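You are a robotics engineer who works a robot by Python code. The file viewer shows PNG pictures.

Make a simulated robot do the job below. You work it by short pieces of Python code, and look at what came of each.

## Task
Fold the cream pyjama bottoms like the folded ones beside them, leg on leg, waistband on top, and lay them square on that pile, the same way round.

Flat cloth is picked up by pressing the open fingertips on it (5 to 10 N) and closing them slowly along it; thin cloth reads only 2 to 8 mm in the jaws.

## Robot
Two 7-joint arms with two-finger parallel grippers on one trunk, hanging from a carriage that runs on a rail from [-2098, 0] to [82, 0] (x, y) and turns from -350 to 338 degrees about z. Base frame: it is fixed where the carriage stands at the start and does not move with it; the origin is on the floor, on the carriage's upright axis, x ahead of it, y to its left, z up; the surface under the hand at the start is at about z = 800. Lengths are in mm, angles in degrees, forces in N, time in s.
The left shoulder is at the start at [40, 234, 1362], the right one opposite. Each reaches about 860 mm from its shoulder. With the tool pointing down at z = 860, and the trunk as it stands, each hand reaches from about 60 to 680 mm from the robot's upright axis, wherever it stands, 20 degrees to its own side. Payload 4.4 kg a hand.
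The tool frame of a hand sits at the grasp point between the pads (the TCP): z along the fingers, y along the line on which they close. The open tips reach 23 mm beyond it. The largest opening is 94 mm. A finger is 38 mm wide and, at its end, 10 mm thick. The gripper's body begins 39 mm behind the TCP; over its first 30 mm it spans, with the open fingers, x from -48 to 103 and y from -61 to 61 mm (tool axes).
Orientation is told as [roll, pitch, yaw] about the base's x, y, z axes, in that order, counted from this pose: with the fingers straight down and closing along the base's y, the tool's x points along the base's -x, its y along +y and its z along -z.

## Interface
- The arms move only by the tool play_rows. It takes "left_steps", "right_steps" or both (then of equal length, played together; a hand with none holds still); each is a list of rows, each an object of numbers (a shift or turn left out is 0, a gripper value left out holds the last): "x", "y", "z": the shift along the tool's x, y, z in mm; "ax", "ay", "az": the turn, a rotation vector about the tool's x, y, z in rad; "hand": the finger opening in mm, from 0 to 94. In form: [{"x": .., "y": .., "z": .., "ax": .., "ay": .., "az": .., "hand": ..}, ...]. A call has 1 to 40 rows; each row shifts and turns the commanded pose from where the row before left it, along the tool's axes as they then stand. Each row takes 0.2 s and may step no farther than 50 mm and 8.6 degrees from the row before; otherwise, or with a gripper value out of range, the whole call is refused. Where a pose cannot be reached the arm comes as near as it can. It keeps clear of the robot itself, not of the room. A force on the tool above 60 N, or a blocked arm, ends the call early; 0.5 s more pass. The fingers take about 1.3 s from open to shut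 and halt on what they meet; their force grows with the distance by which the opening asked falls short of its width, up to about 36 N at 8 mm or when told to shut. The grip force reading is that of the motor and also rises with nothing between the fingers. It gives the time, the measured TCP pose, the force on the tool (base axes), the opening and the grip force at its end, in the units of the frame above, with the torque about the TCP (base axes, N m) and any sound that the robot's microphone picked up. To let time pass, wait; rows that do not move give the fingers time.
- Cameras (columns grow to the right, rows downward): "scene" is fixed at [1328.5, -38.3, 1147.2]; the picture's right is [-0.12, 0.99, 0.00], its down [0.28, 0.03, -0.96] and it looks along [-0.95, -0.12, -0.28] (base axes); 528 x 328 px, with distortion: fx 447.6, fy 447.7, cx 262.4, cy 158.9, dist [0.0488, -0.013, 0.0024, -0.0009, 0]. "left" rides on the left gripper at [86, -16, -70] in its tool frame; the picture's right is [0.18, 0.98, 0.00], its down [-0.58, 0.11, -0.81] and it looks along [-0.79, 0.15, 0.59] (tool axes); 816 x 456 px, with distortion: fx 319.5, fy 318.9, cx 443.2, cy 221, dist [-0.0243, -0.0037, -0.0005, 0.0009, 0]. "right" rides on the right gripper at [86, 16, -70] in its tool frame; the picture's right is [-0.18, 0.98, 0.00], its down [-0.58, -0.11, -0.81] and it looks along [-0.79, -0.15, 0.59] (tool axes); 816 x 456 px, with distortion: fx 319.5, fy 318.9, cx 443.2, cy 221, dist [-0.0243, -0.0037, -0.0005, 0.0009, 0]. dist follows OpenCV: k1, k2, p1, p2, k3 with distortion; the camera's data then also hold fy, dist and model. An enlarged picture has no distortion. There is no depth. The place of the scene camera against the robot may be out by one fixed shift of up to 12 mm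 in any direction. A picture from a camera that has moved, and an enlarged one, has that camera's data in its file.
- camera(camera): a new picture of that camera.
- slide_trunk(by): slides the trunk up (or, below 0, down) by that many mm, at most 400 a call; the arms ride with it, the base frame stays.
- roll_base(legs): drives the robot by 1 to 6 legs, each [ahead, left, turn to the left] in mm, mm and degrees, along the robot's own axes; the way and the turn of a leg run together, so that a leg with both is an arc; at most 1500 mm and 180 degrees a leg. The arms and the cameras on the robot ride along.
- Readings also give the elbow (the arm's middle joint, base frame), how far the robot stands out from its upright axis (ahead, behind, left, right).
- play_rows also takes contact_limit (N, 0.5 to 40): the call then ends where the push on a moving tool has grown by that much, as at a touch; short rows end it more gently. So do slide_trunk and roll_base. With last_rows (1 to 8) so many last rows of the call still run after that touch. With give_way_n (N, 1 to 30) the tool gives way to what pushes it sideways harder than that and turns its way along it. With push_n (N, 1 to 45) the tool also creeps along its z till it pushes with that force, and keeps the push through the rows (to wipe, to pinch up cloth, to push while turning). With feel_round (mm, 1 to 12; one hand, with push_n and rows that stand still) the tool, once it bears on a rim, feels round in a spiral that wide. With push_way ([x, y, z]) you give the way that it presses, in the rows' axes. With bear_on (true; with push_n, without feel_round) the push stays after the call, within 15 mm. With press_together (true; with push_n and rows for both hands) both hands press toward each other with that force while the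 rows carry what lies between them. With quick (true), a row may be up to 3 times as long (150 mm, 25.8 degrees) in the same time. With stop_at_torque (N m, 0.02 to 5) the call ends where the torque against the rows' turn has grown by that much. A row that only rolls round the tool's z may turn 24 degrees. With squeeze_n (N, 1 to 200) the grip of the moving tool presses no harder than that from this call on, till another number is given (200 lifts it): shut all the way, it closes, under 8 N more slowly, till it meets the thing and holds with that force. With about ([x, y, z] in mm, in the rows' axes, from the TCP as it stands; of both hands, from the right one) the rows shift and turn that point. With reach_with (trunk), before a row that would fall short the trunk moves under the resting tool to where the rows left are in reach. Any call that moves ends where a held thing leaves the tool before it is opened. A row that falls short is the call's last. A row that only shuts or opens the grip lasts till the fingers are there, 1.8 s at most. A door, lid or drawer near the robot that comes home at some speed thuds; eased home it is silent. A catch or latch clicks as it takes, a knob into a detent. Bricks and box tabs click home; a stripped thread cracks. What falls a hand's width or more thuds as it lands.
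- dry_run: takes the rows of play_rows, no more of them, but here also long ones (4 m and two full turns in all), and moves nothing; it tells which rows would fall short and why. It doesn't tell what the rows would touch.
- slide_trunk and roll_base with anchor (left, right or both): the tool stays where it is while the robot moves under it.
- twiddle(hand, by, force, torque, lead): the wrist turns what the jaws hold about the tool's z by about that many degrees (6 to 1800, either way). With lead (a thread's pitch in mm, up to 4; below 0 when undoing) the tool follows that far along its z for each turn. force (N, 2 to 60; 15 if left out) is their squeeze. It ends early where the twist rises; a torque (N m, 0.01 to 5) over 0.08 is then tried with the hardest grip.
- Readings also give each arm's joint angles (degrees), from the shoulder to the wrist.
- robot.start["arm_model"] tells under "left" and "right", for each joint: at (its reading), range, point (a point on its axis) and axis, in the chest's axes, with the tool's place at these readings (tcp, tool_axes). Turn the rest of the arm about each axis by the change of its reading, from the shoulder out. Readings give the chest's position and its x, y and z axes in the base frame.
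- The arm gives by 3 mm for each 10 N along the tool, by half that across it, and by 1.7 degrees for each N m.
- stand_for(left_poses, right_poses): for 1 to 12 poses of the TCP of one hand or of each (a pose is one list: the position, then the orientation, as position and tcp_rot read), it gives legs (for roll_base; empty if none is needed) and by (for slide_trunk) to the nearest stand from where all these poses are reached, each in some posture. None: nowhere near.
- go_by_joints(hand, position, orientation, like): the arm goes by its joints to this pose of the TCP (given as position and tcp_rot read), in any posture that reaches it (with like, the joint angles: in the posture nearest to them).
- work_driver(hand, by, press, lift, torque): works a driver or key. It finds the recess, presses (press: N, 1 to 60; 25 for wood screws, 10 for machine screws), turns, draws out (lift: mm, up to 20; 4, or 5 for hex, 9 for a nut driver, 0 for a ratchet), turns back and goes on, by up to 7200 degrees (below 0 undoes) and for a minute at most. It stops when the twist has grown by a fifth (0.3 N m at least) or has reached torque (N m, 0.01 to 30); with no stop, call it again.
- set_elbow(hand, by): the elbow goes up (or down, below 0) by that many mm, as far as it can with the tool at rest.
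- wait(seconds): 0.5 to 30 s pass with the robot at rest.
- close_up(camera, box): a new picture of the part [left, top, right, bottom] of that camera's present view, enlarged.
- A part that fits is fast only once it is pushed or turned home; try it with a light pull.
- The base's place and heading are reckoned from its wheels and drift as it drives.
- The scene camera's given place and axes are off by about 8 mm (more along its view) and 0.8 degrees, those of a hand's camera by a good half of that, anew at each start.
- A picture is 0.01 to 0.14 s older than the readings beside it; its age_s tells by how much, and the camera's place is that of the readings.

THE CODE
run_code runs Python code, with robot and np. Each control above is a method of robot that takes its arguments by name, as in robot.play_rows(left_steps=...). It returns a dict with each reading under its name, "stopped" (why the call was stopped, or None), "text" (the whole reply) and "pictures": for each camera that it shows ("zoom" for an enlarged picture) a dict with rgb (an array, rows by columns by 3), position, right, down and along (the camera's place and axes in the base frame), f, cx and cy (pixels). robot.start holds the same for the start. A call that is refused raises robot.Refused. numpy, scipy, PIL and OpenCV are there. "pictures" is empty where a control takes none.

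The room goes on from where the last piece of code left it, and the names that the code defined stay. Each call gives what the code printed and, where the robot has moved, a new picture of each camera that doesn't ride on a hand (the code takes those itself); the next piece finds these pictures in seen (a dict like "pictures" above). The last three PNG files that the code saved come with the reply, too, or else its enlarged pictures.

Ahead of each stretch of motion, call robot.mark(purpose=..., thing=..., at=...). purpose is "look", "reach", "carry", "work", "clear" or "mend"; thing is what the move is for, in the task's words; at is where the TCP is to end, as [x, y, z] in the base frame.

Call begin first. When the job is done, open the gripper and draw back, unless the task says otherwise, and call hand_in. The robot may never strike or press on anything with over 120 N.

Request:
begin()

```text
The code runs in /workdir/runs/start0.
time: 0.0
left_position: [441.7, 78.9, 1045.3]
left_tcp_rot: [0.0, 0.0, 0.0]
left_force: [0.0, 0.0, 0.0]
left_moment: [0.0, 0.0, 0.0]
left_grip_width: 93.9
left_gripper_force: 0.1
left_joint angles: [56.0, 28.2, -73.9, 109.4, 61.5, -98.1, 74.9]
left_elbow: [330.0, 385.0, 1176.0]
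right_position: [473.3, -375.0, 1049.2]
right_tcp_rot: [0.0, 0.0, 0.0]
right_force: [0.0, 0.0, 0.0]
right_moment: [0.0, 0.0, 0.0]
right_grip_width: 93.9
right_gripper_force: 0.0
right_joint angles: [29.0, 51.3, -30.3, 104.5, 58.5, -102.1, 30.7]
right_elbow: [183.0, -517.0, 1159.0]
trunk travel left (down, up): [-499.0, 271.0]
robot x, y, heading: [-4.6, -0.3, 0.1]
stands out: [530.0, 90.0, 460.0, 600.0]
chest position: [-0.0, -0.0, 1361.5]
chest axes: [[1.0, 0.0, 0.0], [0.0, 1.0, 0.0], [0.0, 0.0, 1.0]]
at 0 s; pictures: scene
```

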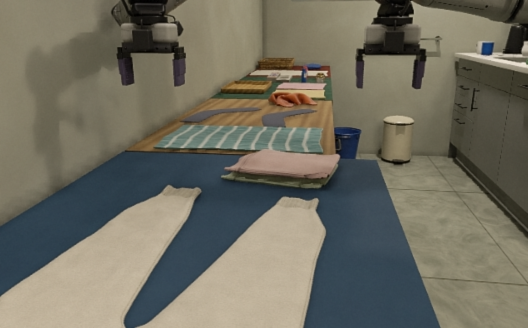

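```python
import numpy as np, cv2, json
from PIL import Image
print(robot.start.keys())
print({k:v for k,v in robot.start.items() if k not in ('pictures','text')})
pics={}
for c in ['scene','left','right']:
    r=robot.camera(camera=c)
    p=r['pictures'][c]
    pics[c]=p
    print(c,{k:(v if k!='rgb' else v.shape) for k,v in p.items()})
    im=Image.fromarray(p['rgb'])
    if c=='scene': im=im.resize((im.width*3,im.height*3),Image.BICUBIC)
    im.save(f'{c}0.png')
```

```text
dict_keys(['stopped', 'text', 'time', 'left_position', 'left_tcp_rot', 'left_force', 'left_moment', 'left_grip_width', 'left_gripper_force', 'left_joint angles', 'left_elbow', 'right_position', 'right_tcp_rot', 'right_force', 'right_moment', 'right_grip_width', 'right_gripper_force', 'right_joint angles', 'right_elbow', 'trunk travel left (down, up)', 'robot x, y, heading', 'stands out', 'chest position', 'chest axes', 'pictures', 'arm_model'])
{'stopped': None, 'time': 0.0, 'left_position': [441.7, 78.9, 1045.3], 'left_tcp_rot': [0.0, 0.0, 0.0], 'left_force': [0.0, 0.0, 0.0], 'left_moment': [0.0, 0.0, 0.0], 'left_grip_width': 93.9, 'left_gripper_force': 0.1, 'left_joint angles': [56.0, 28.2, -73.9, 109.4, 61.5, -98.1, 74.9], 'left_elbow': [330.0, 385.0, 1176.0], 'right_position': [473.3, -375.0, 1049.2], 'right_tcp_rot': [0.0, 0.0, 0.0], 'right_force': [0.0, 0.0, 0.0], 'right_moment': [0.0, 0.0, 0.0], 'right_grip_width': 93.9, 'right_gripper_force': 0.0, 'right_joint angles': [29.0, 51.3, -30.3, 104.5, 58.5, -102.1, 30.7], 'right_elbow': [183.0, -517.0, 1159.0], 'trunk travel left (down, up)': [-499.0, 271.0], 'robot x, y, heading': [-4.6, -0.3, 0.1], 'stands out': [530.0, 90.0, 460.0, 600.0], 'chest position': [-0.0, -0.0, 1361.5], 'chest axes': [[1.0, 0.0, 0.0], [0.0, 1.0, 0.0], [0.0, 0.0, 1.0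]], 'arm_model': {'left': {'at': [56.03, 28.2, -73.92, 109.36, 61.48, -98.05, 74.85], 'range': [[-66.0, 170.0], [-23.0, 147.0], [-147.0, 147.0], [2.0, 144.0], [-164.0, 164.0], [-115.0, 115.0], [-172.0, 172.0]], 'point': [[40.0, 161.4, 0.0], [40.0, 234.4, 0.0], [122.1, 287.4, -55.3], [330.3, 384.9, -185.2], [384.4, 290.5, -185.3], [441.7, 79.0, -154.2], [441.7, 79.0, -209.2]], 'axis': [[0.0, -1.0, 0.0], [0.5588, 0.0, 0.8293], [-0.7308, -0.4726, 0.4925], [-0.4284, -0.2441, -0.87], [-0.2591, 0.9556, -0.1405], [-0.9652, -0.2617, -0.0001], [-0.0002, 0.0004, 1.0]], 'slides': [False, False, False, False, False, False, False], 'tcp': [441.7, 78.9, -316.2], 'tool_axes': [[-1.0, -0.0004, -0.0002], [-0.0004, 1.0, -0.0004], [0.0002, -0.0004, -1.0]]}, 'right': {'at': [29.02, 51.27, -30.28, 104.47, 58.46, -102.09, 30.73], 'range': [[-66.0, 170.0], [-23.0, 147.0], [-147.0, 147.0], [2.0, 144.0], [-164.0, 164.0], [-115.0, 115.0], [-172.0, 172.0]], 'point': [[40.0, -161.4, 0.0], [40.0, -234.3, 0.0], [74.1, -322.0, -61.4], [183.3, -516.6, -202.5], [287.3, -485.7, -196.7], [473.3, -374.9, -150.4], [473.3, -374.9, -205.4]], 'axis': [[0.0, -1.0, 0.0], [-0.8744, 0.0, -0.4851], [0.3035, -0.7801, -0.5471], [0.114, -0.5403, 0.8337], [0.8401, 0.5003, 0.2094], [0.5116, -0.8592, 0.0006], [0.0002, -0.0005, -1.0]], 'slides': [False, False, False, False, False, False, False], 'tcp': [473.3, -375.0, -312.4], 'tool_axes': [[-1.0, -0.0007, -0.0002], [-0.0007, 1.0, -0.0005], [0.0002, -0.0005, -1.0]]}}}
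scene {'position': array([1328.5,  -38.3, 1147.2]), 'right': array([-0.1217,  0.9926,  0.    ]), 'down': array([ 0.2766,  0.0339, -0.9604]), 'along': array([-0.9533, -0.1169, -0.2786]), 'f': 447.6, 'cx': 262.4, 'cy': 158.9, 'fy': 447.7, 'dist': array([ 0.0488, -0.013 ,  0.0024, -0.0009,  0.    ]), 'model': 'radial', 'age_s': 0.098, 'rgb': (328, 528, 3)}
left {'position': array([ 354.5,   62.9, 1115. ]), 'right': array([-1.866e-01,  9.824e-01,  2.000e-04]), 'down': array([0.5816, 0.1103, 0.806 ]), 'along': array([ 0.7918,  0.1505, -0.5919]), 'f': 319.5, 'cx': 443.2, 'cy': 221.0, 'fy': 318.9, 'dist': array([-0.0243, -0.0037, -0.0005,  0.0009,  0.    ]), 'model': 'radial', 'age_s': 0.083, 'rgb': (456, 816, 3)}
right {'position': array([ 387.8, -359.4, 1119.9]), 'right': array([0.1813, 0.9834, 0.    ]), 'down': array([ 0.5821, -0.1073,  0.8061]), 'along': array([ 0.7927, -0.1462, -0.5918]), 'f': 319.5, 'cx': 443.2, 'cy': 221.0, 'fy': 318.9, 'dist': array([-0.0243, -0.0037, -0.0005,  0.0009,  0.    ]), 'model': 'radial', 'age_s': 0.099, 'rgb': (456, 816, 3)}
at 0 s; pictures: scene0.png, left0.png, right0.png
```

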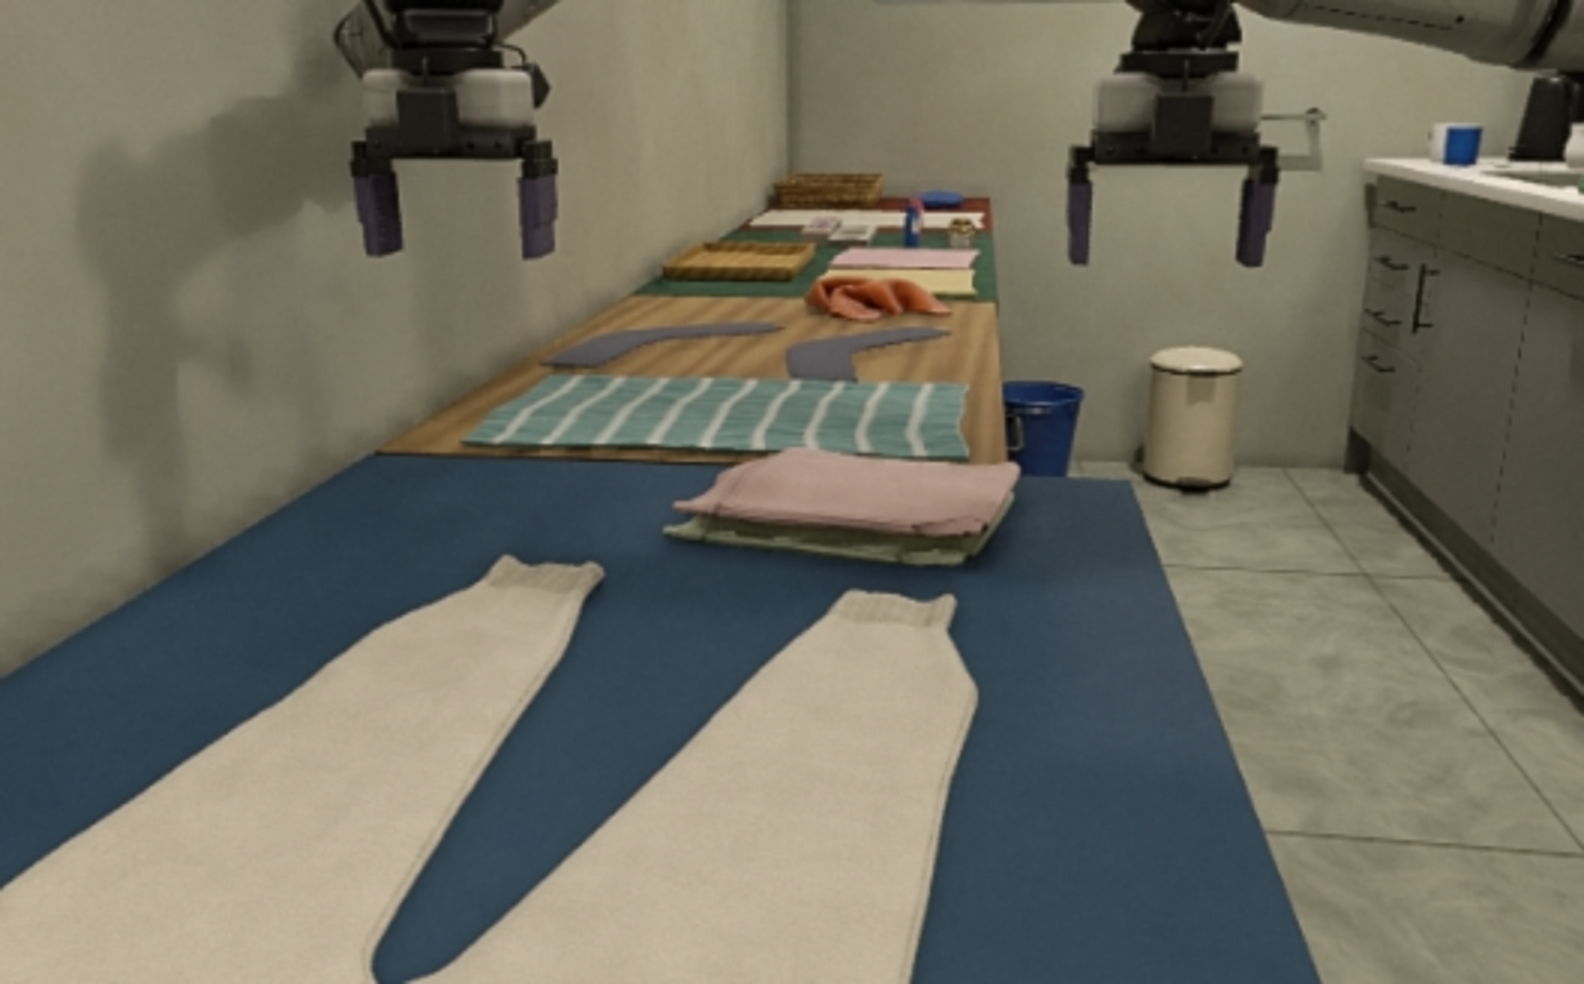

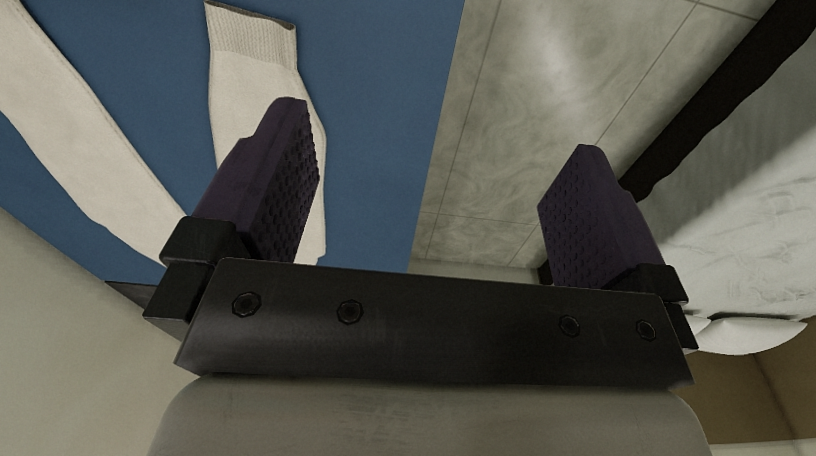

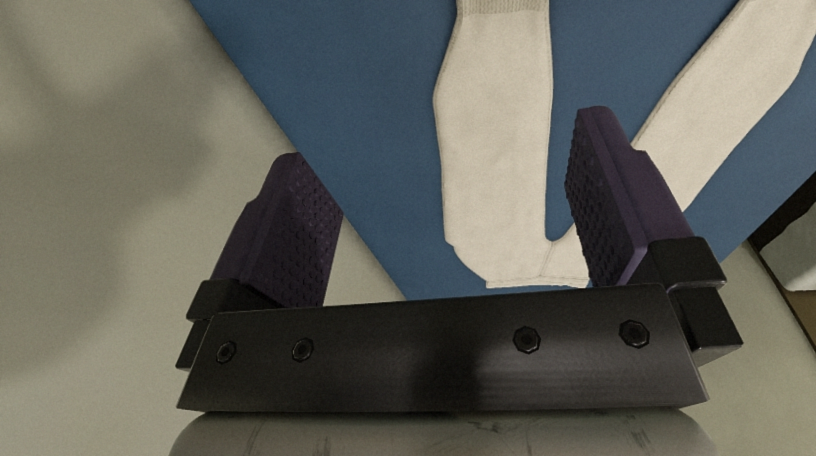

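```python
def Kof(p):
    return np.array([[p['f'],0,p['cx']],[0,p.get('fy',p['f']),p['cy']],[0,0,1.]])
def Rof(p):
    return np.array([p['right'],p['down'],p['along']],float)
def proj(p,P):
    P=np.asarray(P,float); sh=P.shape[:-1]
    Q=(P.reshape(-1,3)-np.asarray(p['position']))@Rof(p).T
    z=Q[:,2]; x=Q[:,0]/z; y=Q[:,1]/z
    d=p.get('dist',None)
    r2=x*x+y*y
    if d is not None:
        k1,k2,p1,p2,k3=d
        f=1+k1*r2+k2*r2*r2+k3*r2**3
        x,y=x*f+2*p1*x*y+p2*(r2+2*x*x), y*f+p1*(r2+2*y*y)+2*p2*x*y
    u=p['f']*x+p['cx']; v=p.get('fy',p['f'])*y+p['cy']
    bad=(z<=1)|(r2>4.5)
    u[bad]=-1e4; v[bad]=-1e4
    return np.stack([u,v],-1).reshape(sh+(2,))
def ray(p,u,v):
    d=p.get('dist',None)
    if d is None: d=np.zeros(5)
    n=cv2.undistortPoints(np.array([[[u,v]]],float),Kof(p),np.array(d,float))[0,0]
    r=Rof(p).T@np.array([n[0],n[1],1.])
    return r/np.linalg.norm(r)
def hit(p,u,v,z=800):
    r=ray(p,u,v); o=np.asarray(p['position'],float)
    return o+r*(z-o[2])/r[2]
def ortho(p,x0,x1,y0,y1,z=800,s=1.0,grid=50):
    # picture: right=+x, up=+y
    xs=np.arange(x0,x1,1/s); ys=np.arange(y1,y0,-1/s)
    X,Y=np.meshgrid(xs,ys)
    uv=proj(p,np.stack([X,Y,np.full_like(X,z)],-1)).astype(np.float32)
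    im=cv2.remap(p['rgb'],uv[...,0],uv[...,1],cv2.INTER_CUBIC)
    im=np.ascontiguousarray(im)
    if grid:
        ov=im.copy()
        for x in np.arange(np.ceil(x0/grid)*grid,x1,grid):
            c=int((x-x0)*s); cv2.line(ov,(c,0),(c,im.shape[0]),(255,255,0),1)
        for y in np.arange(np.ceil(y0/grid)*grid,y1,grid):
            c=int((y1-y)*s); cv2.line(ov,(0,c),(im.shape[1],c),(255,255,0),1)
        im=cv2.addWeighted(im,0.75,ov,0.25,0)
        for x in np.arange(np.ceil(x0/grid)*grid,x1,grid):
            c=int((x-x0)*s); cv2.putText(im,str(int(x)),(c+2,12),0,0.4,(255,80,80),1)
        for y in np.arange(np.ceil(y0/grid)*grid,y1,grid):
            c=int((y1-y)*s); cv2.putText(im,str(int(y)),(2,c-2),0,0.4,(255,80,80),1)
    return im
def save(im,n): Image.fromarray(im).save(n)
save(ortho(pics['scene'],-100,1400,-600,200),'o_scene.png')
save(np.vstack([ortho(pics['left'],-100,1400,-600,200),ortho(pics['right'],-100,1400,-600,200)]),'o_hands.png')
z=robot.close_up(camera='scene',box=[210,135,350,205])['pictures']['zoom']
print({k:(v if k!='rgb' else v.shape) for k,v in z.items()})
save(z['rgb'],'pile_zoom.png')
```

```text
{'position': array([1328.5,  -38.3, 1147.2]), 'right': array([-0.1217,  0.9926,  0.    ]), 'down': array([ 0.2766,  0.0339, -0.9604]), 'along': array([-0.9533, -0.1169, -0.2786]), 'f': 1690.7, 'cx': 197.6, 'cy': 122.4, 'age_s': 0.098, 'rgb': (328, 528, 3)}
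at 0 s; pictures: o_scene.png, o_hands.png, pile_zoom.png
```

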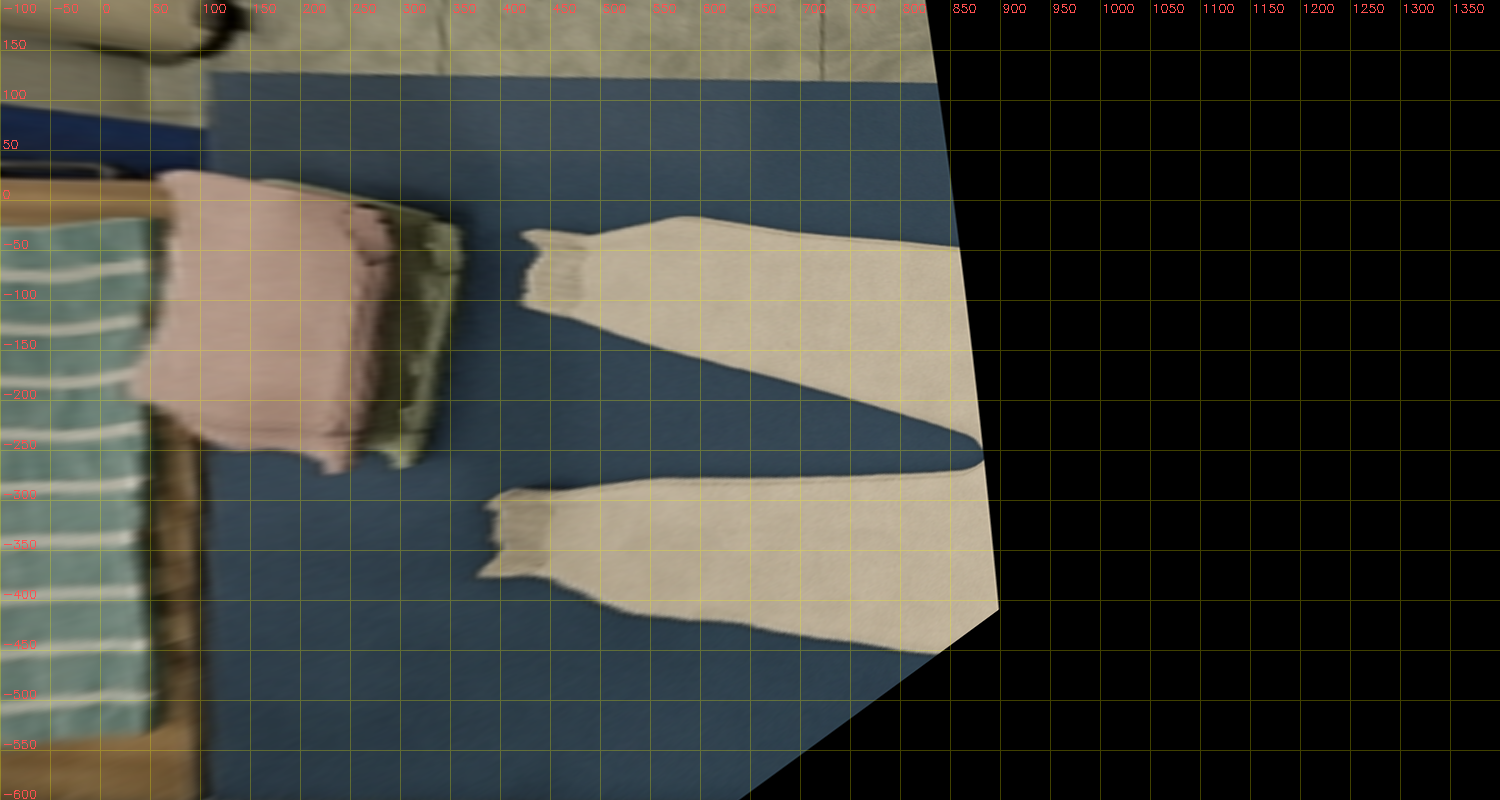

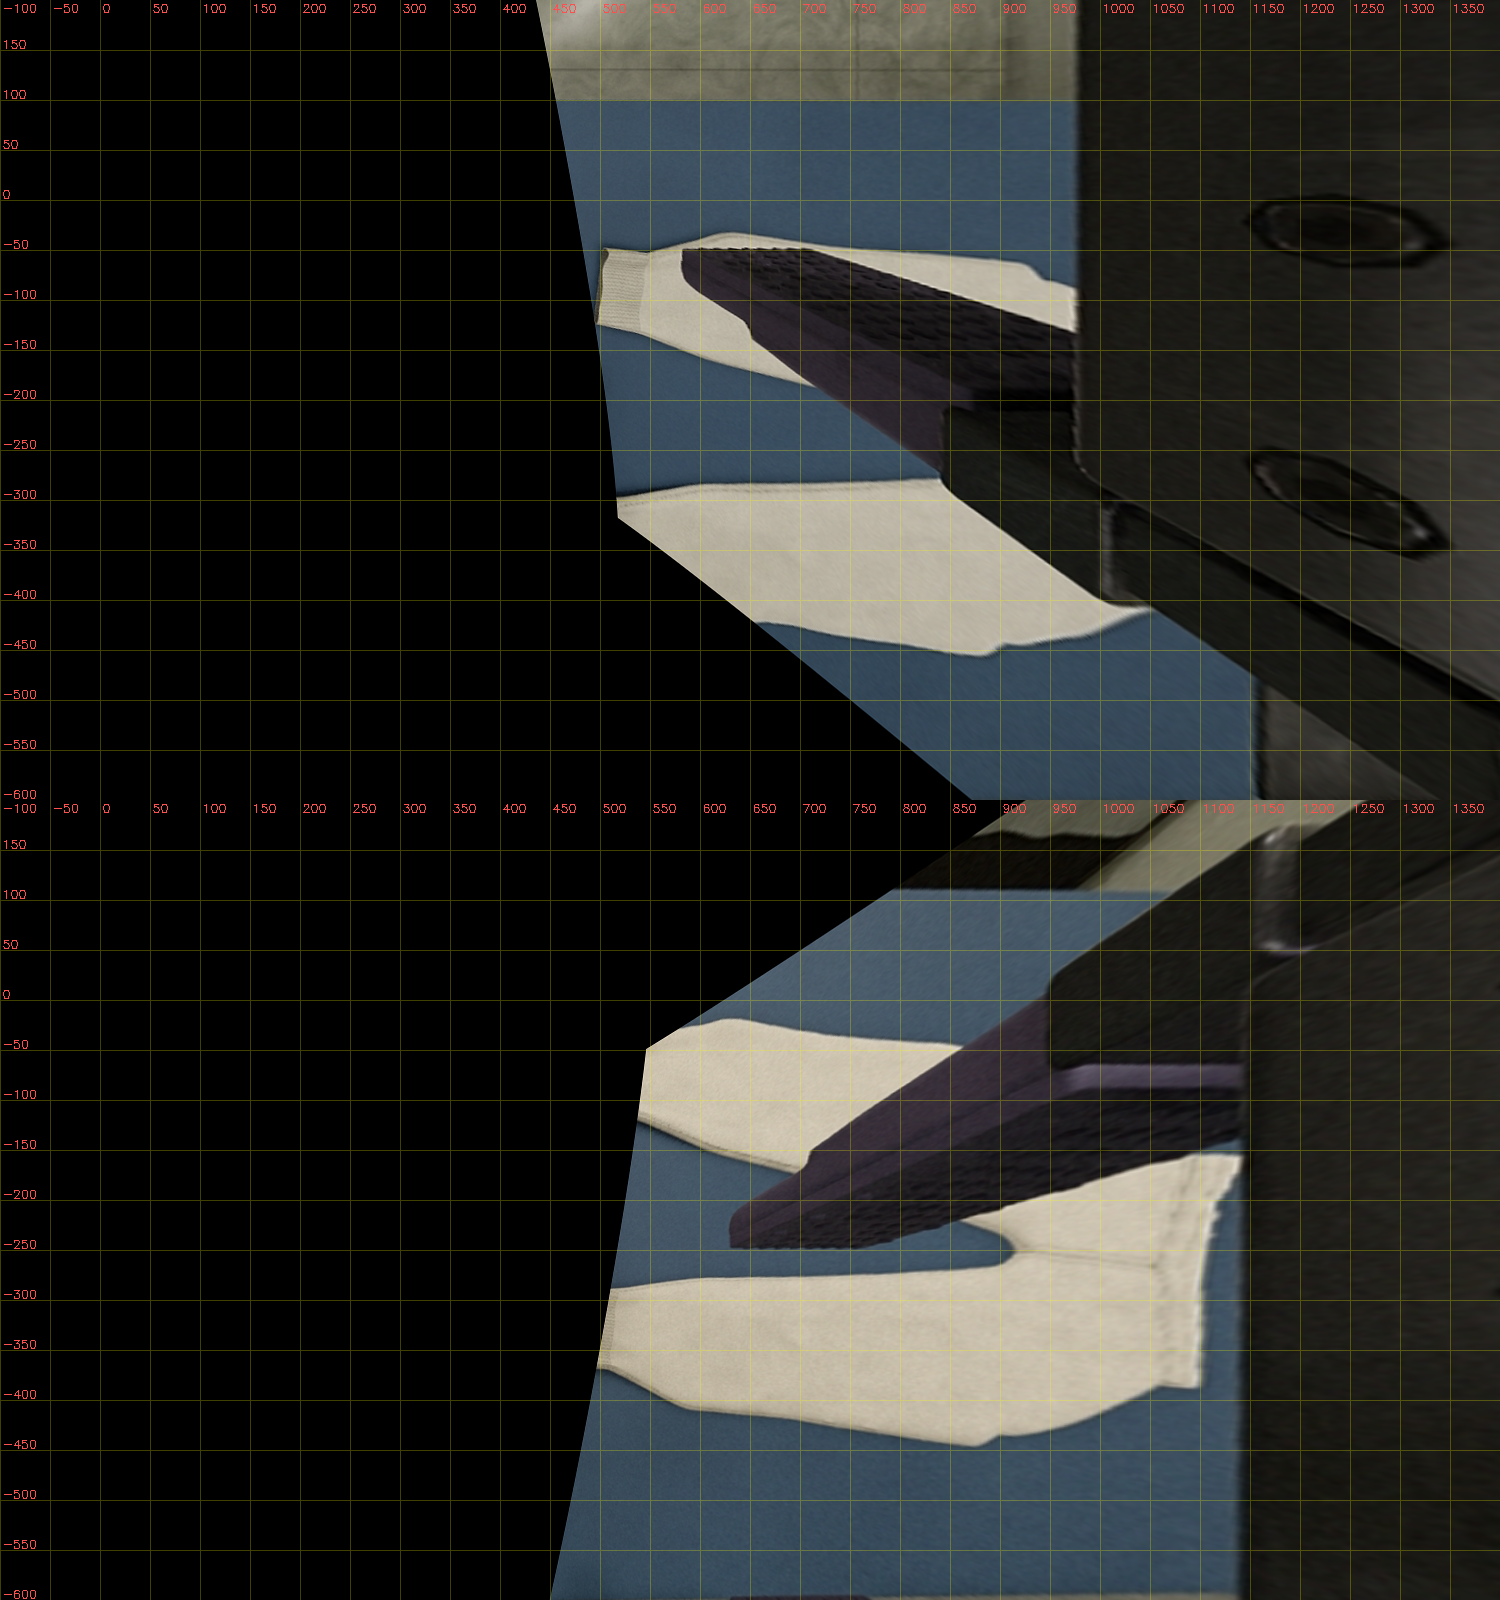

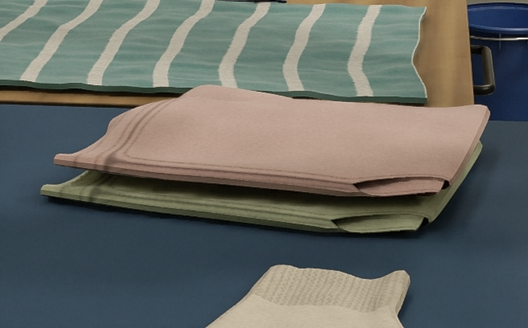

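```python
def zoom(cam,box,up=2):
    z=robot.close_up(camera=cam,box=box)['pictures']['zoom']
    return z
zs=[zoom('scene',b) for b in ([215,142,303,197],[265,142,353,197])]
im=np.hstack([cv2.resize(z['rgb'],None,fx=1.8,fy=1.8,interpolation=cv2.INTER_CUBIC) for z in zs])
save(im,'pile_z2.png')
z=zoom('right',[420,180,640,303]); zr=z
save(cv2.resize(z['rgb'],None,fx=1.8,fy=1.8,interpolation=cv2.INTER_CUBIC),'waist_z.png')
zs2=[zoom('scene',b) for b in ([215,150,259,178+6],[295,160,345,191])]
for z in zs2: print(z['rgb'].shape,z['f'])
im=np.hstack([cv2.resize(z['rgb'],(900,560),interpolation=cv2.INTER_CUBIC) for z in zs2])
save(im,'pile_z3.png')
```

```text
(328, 528, 3) 4327.1
(328, 528, 3) 4734.7
at 0 s; pictures: pile_z2.png, waist_z.png, pile_z3.png
```

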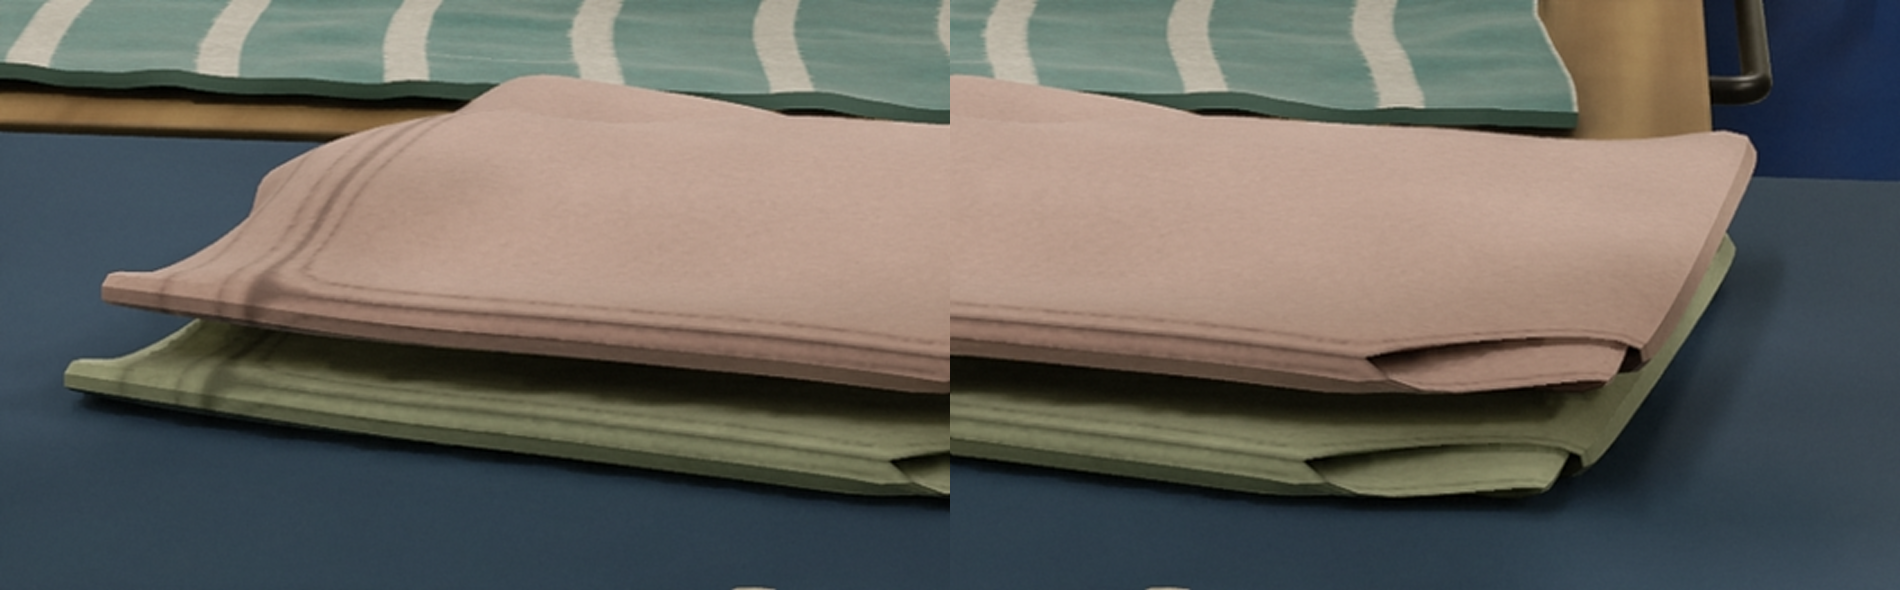

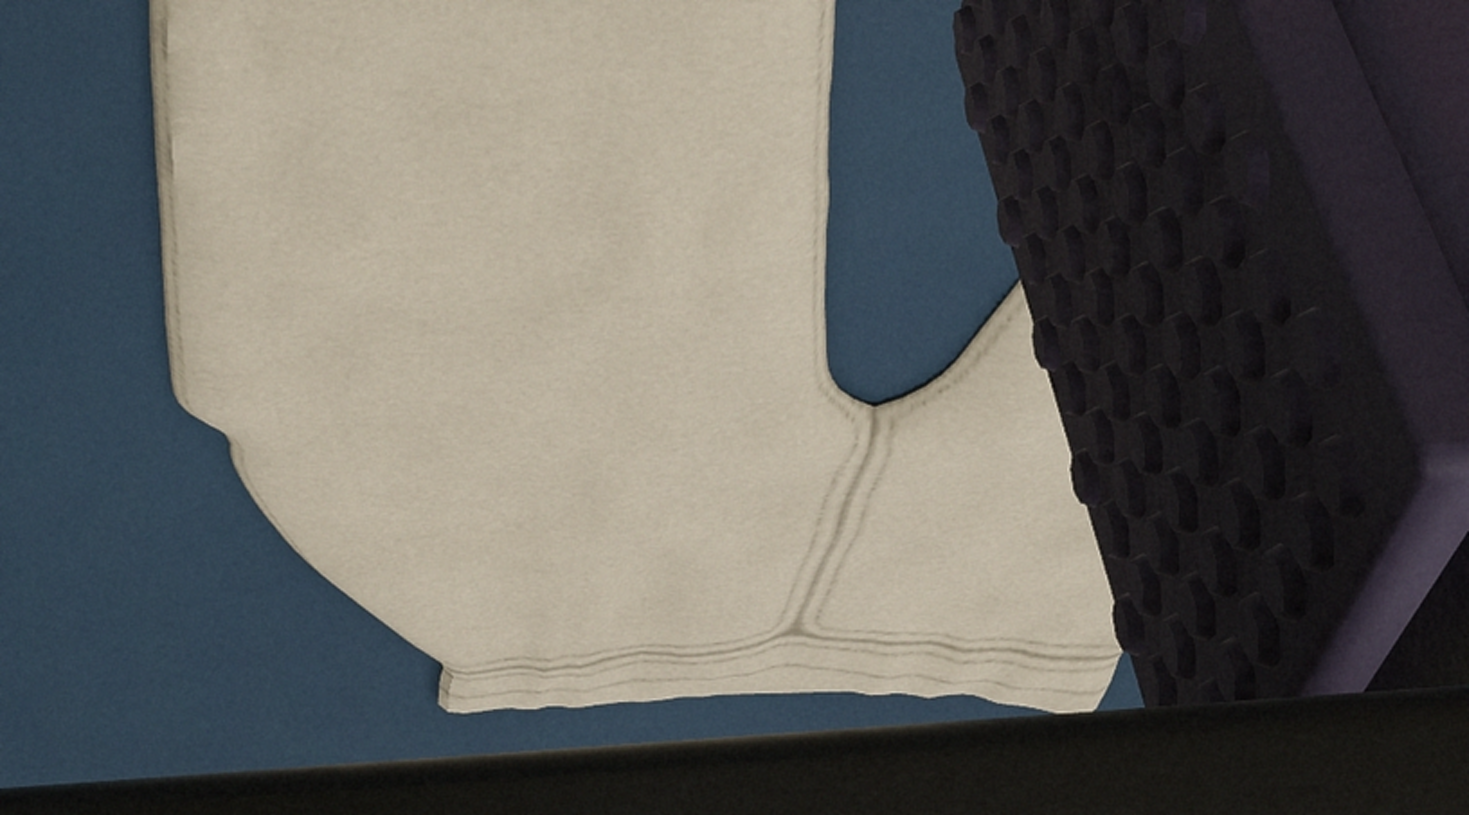

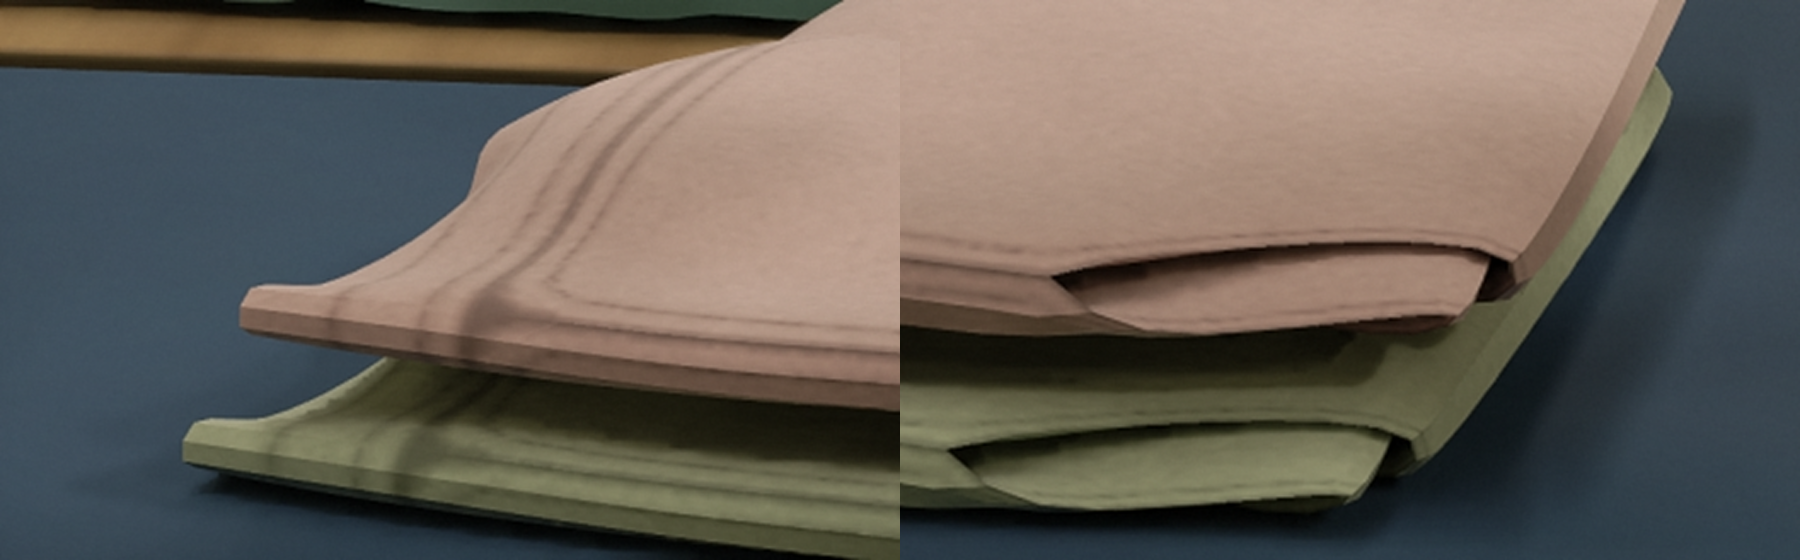

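```python
ps=pics['scene']
for nm,t in (('L',[441.7,78.9,1045.3]),('R',[473.3,-375,1049.2])):
    for sy in (-52,52):
        print(nm,sy,proj(ps,np.array(t)+[0,sy,-23])*3)
zA=zoom('left',[180,0,340,90]); zB=zoom('scene',[262,185,338,232]); zC=zoom('scene',[142,172,218,219]); zD=zoom('right',[420,0,580,90])
save(np.vstack([np.hstack([zA['rgb'],zD['rgb']]),np.hstack([cv2.resize(zB['rgb'],(816,507)),cv2.resize(zC['rgb'],(816,507))])]),'cuffs.png')
zF=zoom('scene',[110,40,200,96]); zG=zoom('scene',[345,40,435,96])
for z,t in ((zF,[473.3,-375,1049.2]),(zG,[441.7,78.9,1045.3])):
    for sy in (-47,47):
        for sx in (-19,19):
            u=proj(z,np.array(t)+[sx,sy,-23]); print(u)
save(np.hstack([zF['rgb'],zG['rgb']]),'fing.png')
```

```text
L -52 [1053.28799719  287.02769032]
L 52 [1219.54124124  289.55414324]
R -52 [361.69820662 275.47468723]
R 52 [514.69840627 278.48267502]
[100.00174103 296.51332221]
[ 53.44302693 311.52070504]
[362.29604979 300.93306168]
[326.13380957 316.31630572]
[ 49.66035421 317.37389505]
[ 57.95643802 333.65032614]
[334.98697897 322.16424049]
[355.65408141 338.85874899]
at 0 s; pictures: cuffs.png, fing.png
```

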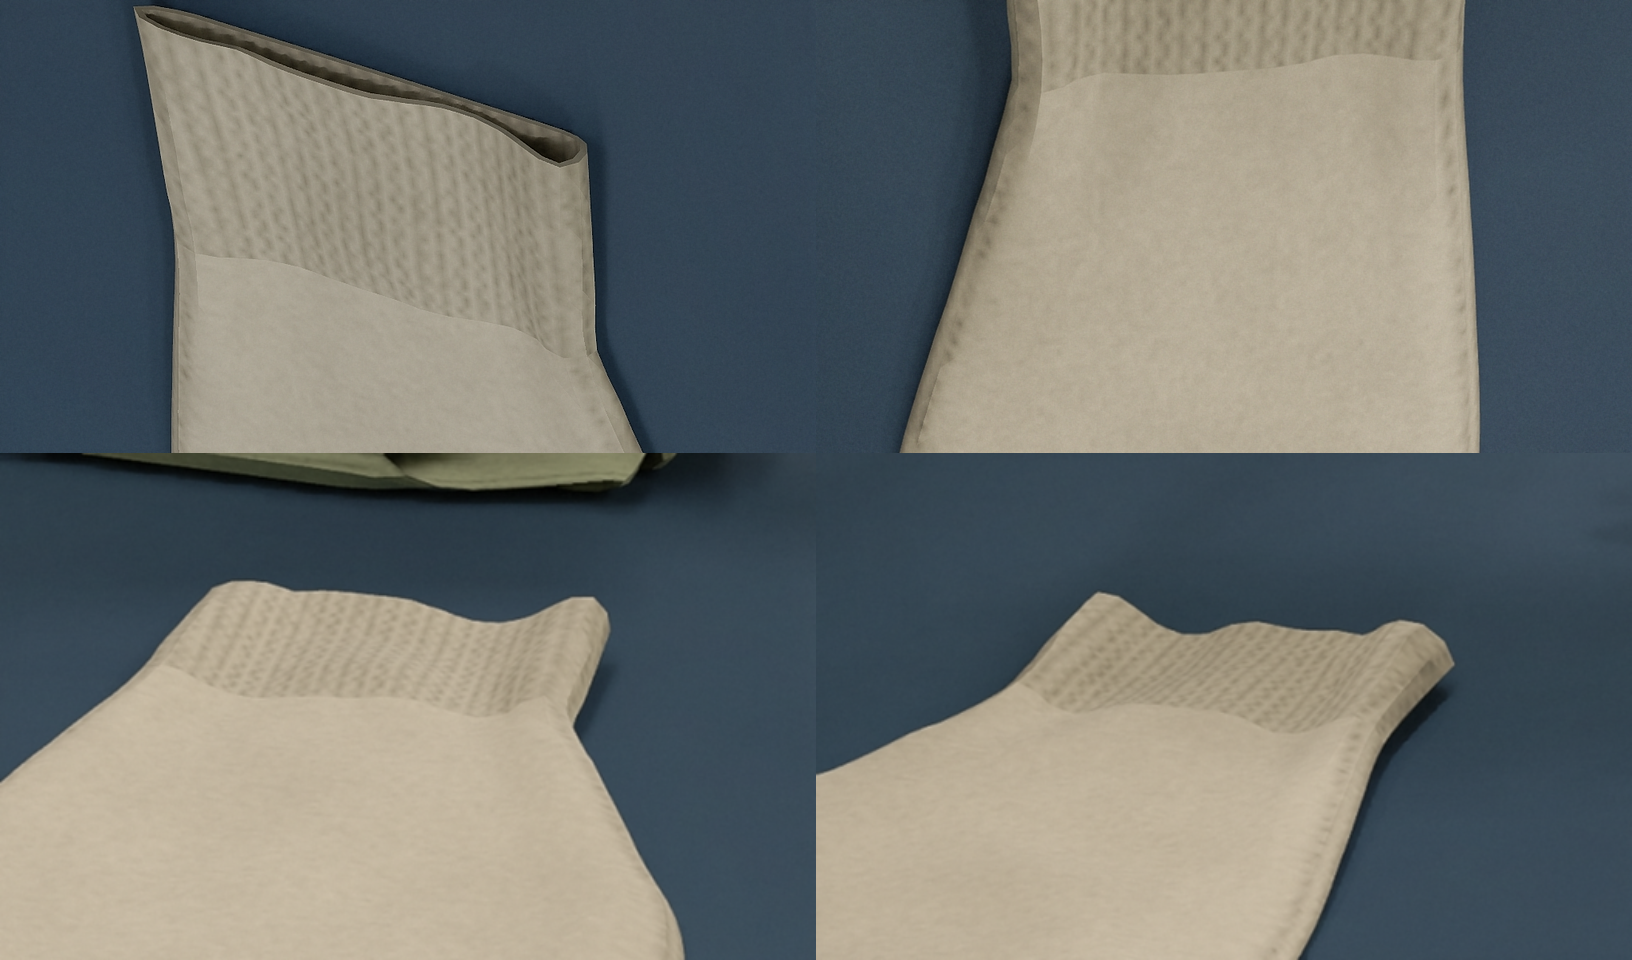

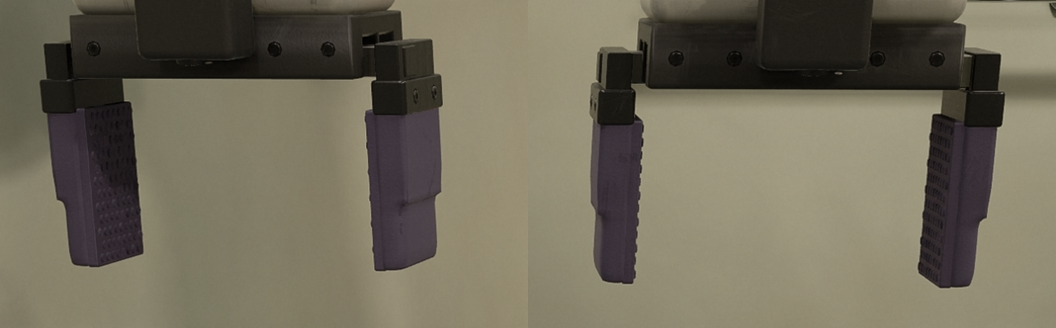

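```python
from scipy.optimize import least_squares
from scipy.spatial.transform import Rotation as Rot
def corr(p,d):
    # d: 3 rot (deg, camera axes) + 3 shift (camera axes)
    q=dict(p); R=Rof(p); R2=Rot.from_rotvec(np.radians(d[:3])).as_matrix()@R
    q['right'],q['down'],q['along']=R2
    q['position']=np.asarray(p['position'])+R.T@np.asarray(d[3:6]); return q
pl,pr=pics['left'],pics['right']
# table edge samples from colour
def edge_pts(p,ys,xs,z=800):
    out=[]
    for x in xs:
        Y=np.arange(ys[0],ys[1],0.25)
        uv=proj(p,np.stack([np.full_like(Y,x),Y,np.full_like(Y,z)],-1)).astype(np.float32)
        c=cv2.remap(p['rgb'].astype(np.float32),uv[None,:,0],uv[None,:,1],cv2.INTER_LINEAR)[0]
        b=c[:,2]-c[:,0]; m=(b[:20].mean()+b[-20:].mean())/2
        i=np.argmin(np.abs(b-m)); out.append(uv[i])
    return np.array(out)
eS=edge_pts(ps,(100,150),[200,400,600,800]); eL=edge_pts(pl,(80,120),[480,600,750,900]); eR=edge_pts(pr,(90,130),[820,900,1000])
wS=edge_pts(ps,(-660,-580),[200,350,500]); wR=edge_pts(pr,(-630,-570),[470,550,800,1000])
print([hit(ps,*u).round() for u in wS],[hit(pr,*u).round() for u in wR])
fix=[(zF,[473.3-17,-375-47,1026.2],(143,253)),(zF,[473.3+17,-375-47,1026.2],(98,266)),(zF,[473.3+17,-375+47,1026.2],(375,270)),
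     (zG,[441.7+17,78.9-47,1022.3],(105,283)),(zG,[441.7-17,78.9+47,1022.3],(391,271)),(zG,[441.7+17,78.9+47,1022.3],(415,287))]
k=528/816
pairs=[[('l',zA,(196,254)),('s',zB,(160*k,(664-453)*k))],
       [('l',zA,(578,358)),('s',zB,(555*k,(700-453)*k))],
       [('r',zD,(224,92)),('s',zC,(202*k,(684-453)*k))],
       [('r',zD,(624,60)),('s',zC,(542*k,(717-453)*k))],
       [('r',zr,(873/1.8,405/1.8)),('s',ps,(386/3,992/3))]]
def res(x):
    D={'s':x[:6],'l':x[6:12],'r':x[12:18]}; zt,ye,yw=x[18:21]; P=x[21:].reshape(-1,3); r=[]
    for z,X,u in fix: r+=list((proj(corr(z,D['s']),np.array(X))-u)/z['f']*860/0.8)
    for X,ob in zip(P,pairs):
        for c,z,u in ob: r+=list((proj(corr(z,D[c]),X)-u)/z['f']*np.linalg.norm(X-z['position'])/1.2)
        r.append((X[2]-zt-8)/3)
    for c,p,e,y in (('s',ps,eS,ye),('l',pl,eL,ye),('r',pr,eR,ye),('s',ps,wS,yw),('r',pr,wR,yw)):
        for u in e: r.append((hit(corr(p,D[c]),*u,zt)[1]-y)/1.5)
    r+=list(x[:3]/0.6)+list(x[3:6]/9)+list(x[6:9]/0.35)+list(x[9:12]/3)+list(x[12:15]/0.35)+list(x[15:18]/3)+[(zt-800)/6]
    return np.array(r)
x0=np.r_[np.zeros(18),800,105,-600,np.array([hit(o[0][1],*o[0][2],808) for o in pairs]).ravel()]
s=least_squares(res,x0); np.set_printoptions(precision=2,suppress=True,linewidth=150)
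print(s.x[:18].reshape(3,6),s.x[18:21],s.x[21:].reshape(-1,3),s.cost)
DS,DL,DR=s.x[:6],s.x[6:12],s.x[12:18]
a=ortho(corr(ps,DS),100,1200,-600,150,z=806); b=ortho(corr(pl,DL),100,1200,-600,150,z=806); c=ortho(corr(pr,DR),100,1200,-600,150,z=806)
save(np.vstack([a,c]),'o2.png')
```

```text
[array([ 200., -604.,  800.]), array([ 350., -605.,  800.]), array([ 500., -606.,  800.])] [array([ 470., -601.,  800.]), array([ 550., -600.,  800.]), array([ 800., -595.,  800.]), array([1000., -594.,  800.])]
[[ 0.48  0.8  -0.1  -3.56  7.58  4.34]
 [-0.04 -0.05  0.04 -0.42 -0.67  0.02]
 [ 0.35  0.42  0.05  1.89 -4.01  2.15]] [ 800.81   99.66 -597.3 ] [[ 534.36 -123.64  809.31]
 [ 542.53  -53.14  809.26]
 [ 506.79 -364.1   810.22]
 [ 514.88 -294.98  809.96]
 [ 910.31 -255.29  802.76]] 13.956086674264322
at 0 s; pictures: o2.png
```

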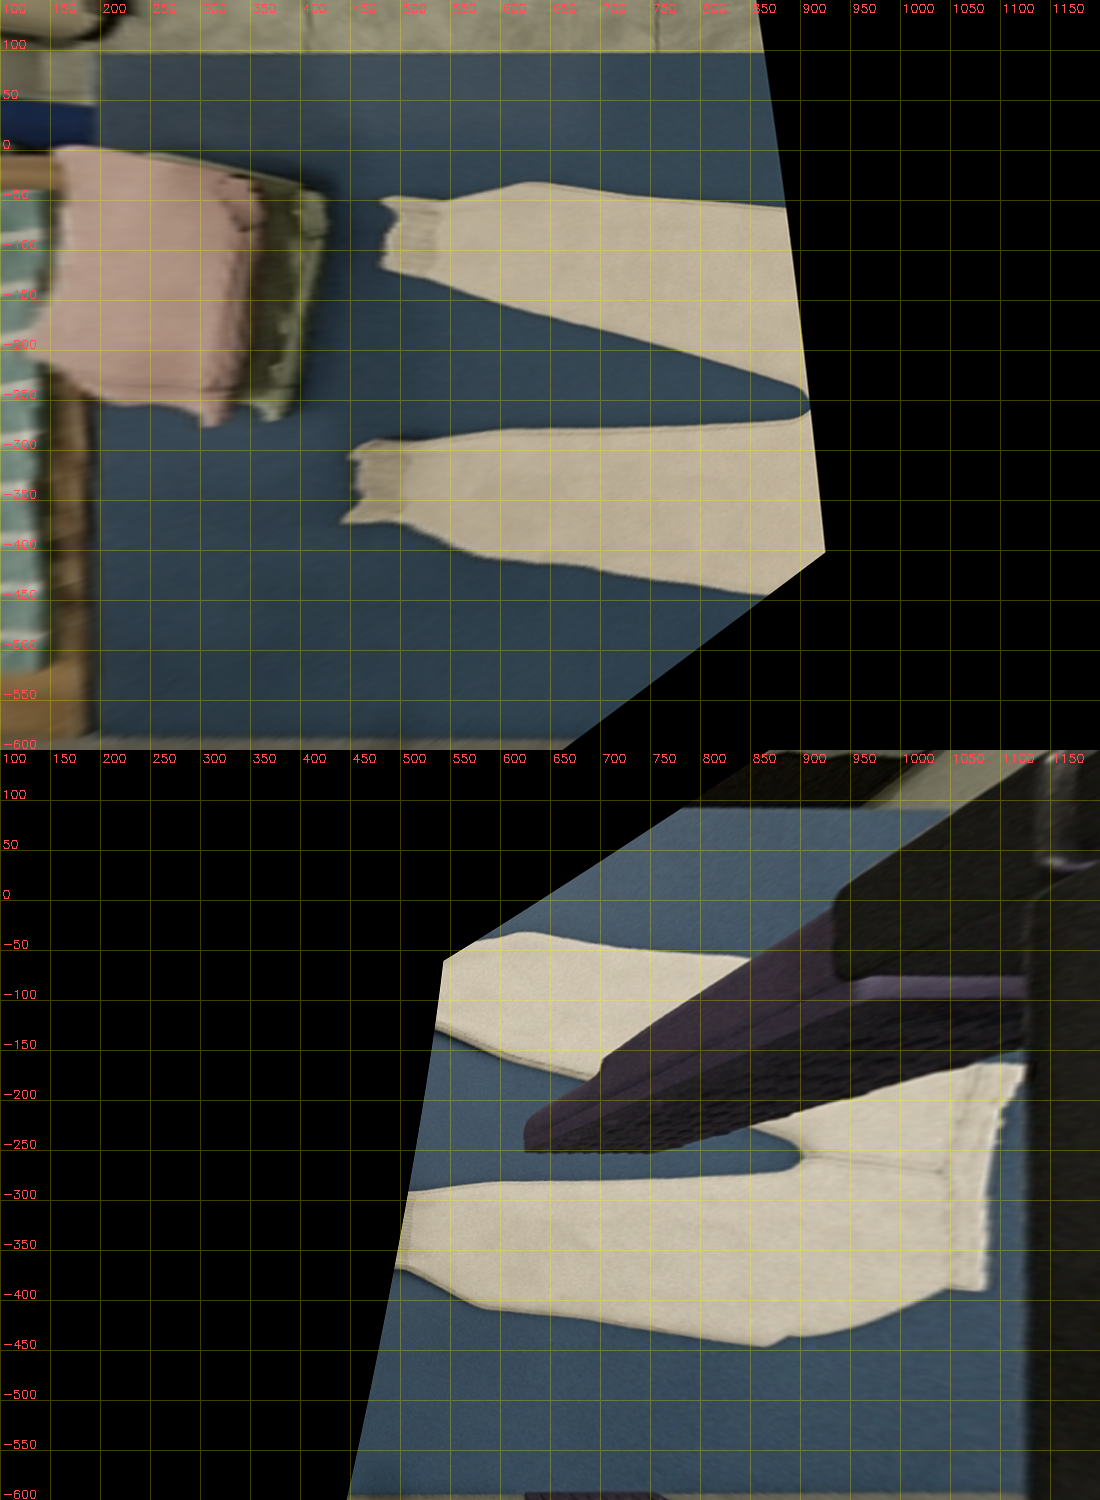

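```python
zW=zoom('left',[60,240,220,330]); 
zW2=zoom('scene',[150,0,300,110])
save(np.vstack([zW['rgb'],cv2.resize(zW2['rgb'],(816,507))]),'wall.png')
AM=robot.start['arm_model']
R0=np.diag([-1.,1,-1])
def RPY(rpy): return Rot.from_euler('xyz',rpy,degrees=True).as_matrix()@R0
def toRPY(R): return Rot.from_matrix(R@R0).as_euler('xyz',degrees=True)
def fk(hand,q):
    m=AM[hand]; R=np.eye(3); t=np.zeros(3); pts=[]
    for i in range(7):
        a=np.array(m['axis'][i]); p=np.array(m['point'][i])
        pts.append(R@p+t)
        Ri=Rot.from_rotvec(a/np.linalg.norm(a)*np.radians(q[i]-m['at'][i])).as_matrix()
        t=R@(p-Ri@p)+t; R=R@Ri
    return R@np.array(m['tcp'])+t, R@np.array(m['tool_axes']).T, np.array(pts)
for h in ('left','right'):
    print(h,fk(h,[0,0,0,2,0,0,0]))
    q=np.array(AM[h]['at']); 
    for e in (2,10,20,30,40,60,90,120,144):
        q[3]=e; P=fk(h,q)[2]; print(e,np.linalg.norm(P[5]-P[1]).round(),end='; ')
    print()
```

```text
left (array([  56.81,  234.31, -862.82]), array([[-1.  , -0.  ,  0.03],
       [-0.  ,  1.  ,  0.  ],
       [-0.03,  0.  , -1.  ]]), array([[  40.  ,  161.4 ,    0.  ],
       [  40.  ,  234.4 ,    0.  ],
       [  40.01,  234.33, -112.28],
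       [  71.18,  234.34, -374.5 ],
       [  43.54,  234.4 , -479.73],
       [  51.23,  234.37, -700.92],
       [  53.12,  234.36, -755.88]]))
2 701.0; 10 703.0; 20 700.0; 30 692.0; 40 679.0; 60 638.0; 90 540.0; 120 406.0; 144 280.0; 
right (array([  57.04, -234.34, -862.75]), array([[-1.  ,  0.  ,  0.03],
       [ 0.  ,  1.  ,  0.  ],
       [-0.03,  0.  , -1.  ]]), array([[  40.  , -161.4 ,    0.  ],
       [  40.  , -234.3 ,    0.  ],
       [  40.03, -234.38, -112.36],
       [  71.37, -234.35, -374.5 ],
       [  43.74, -234.35, -479.58],
       [  51.4 , -234.33, -700.84],
       [  53.33, -234.3 , -755.81]]))
2 701.0; 10 703.0; 20 700.0; 30 692.0; 40 679.0; 60 638.0; 90 540.0; 120 406.0; 144 280.0;
at 0 s; pictures: wall.png
```

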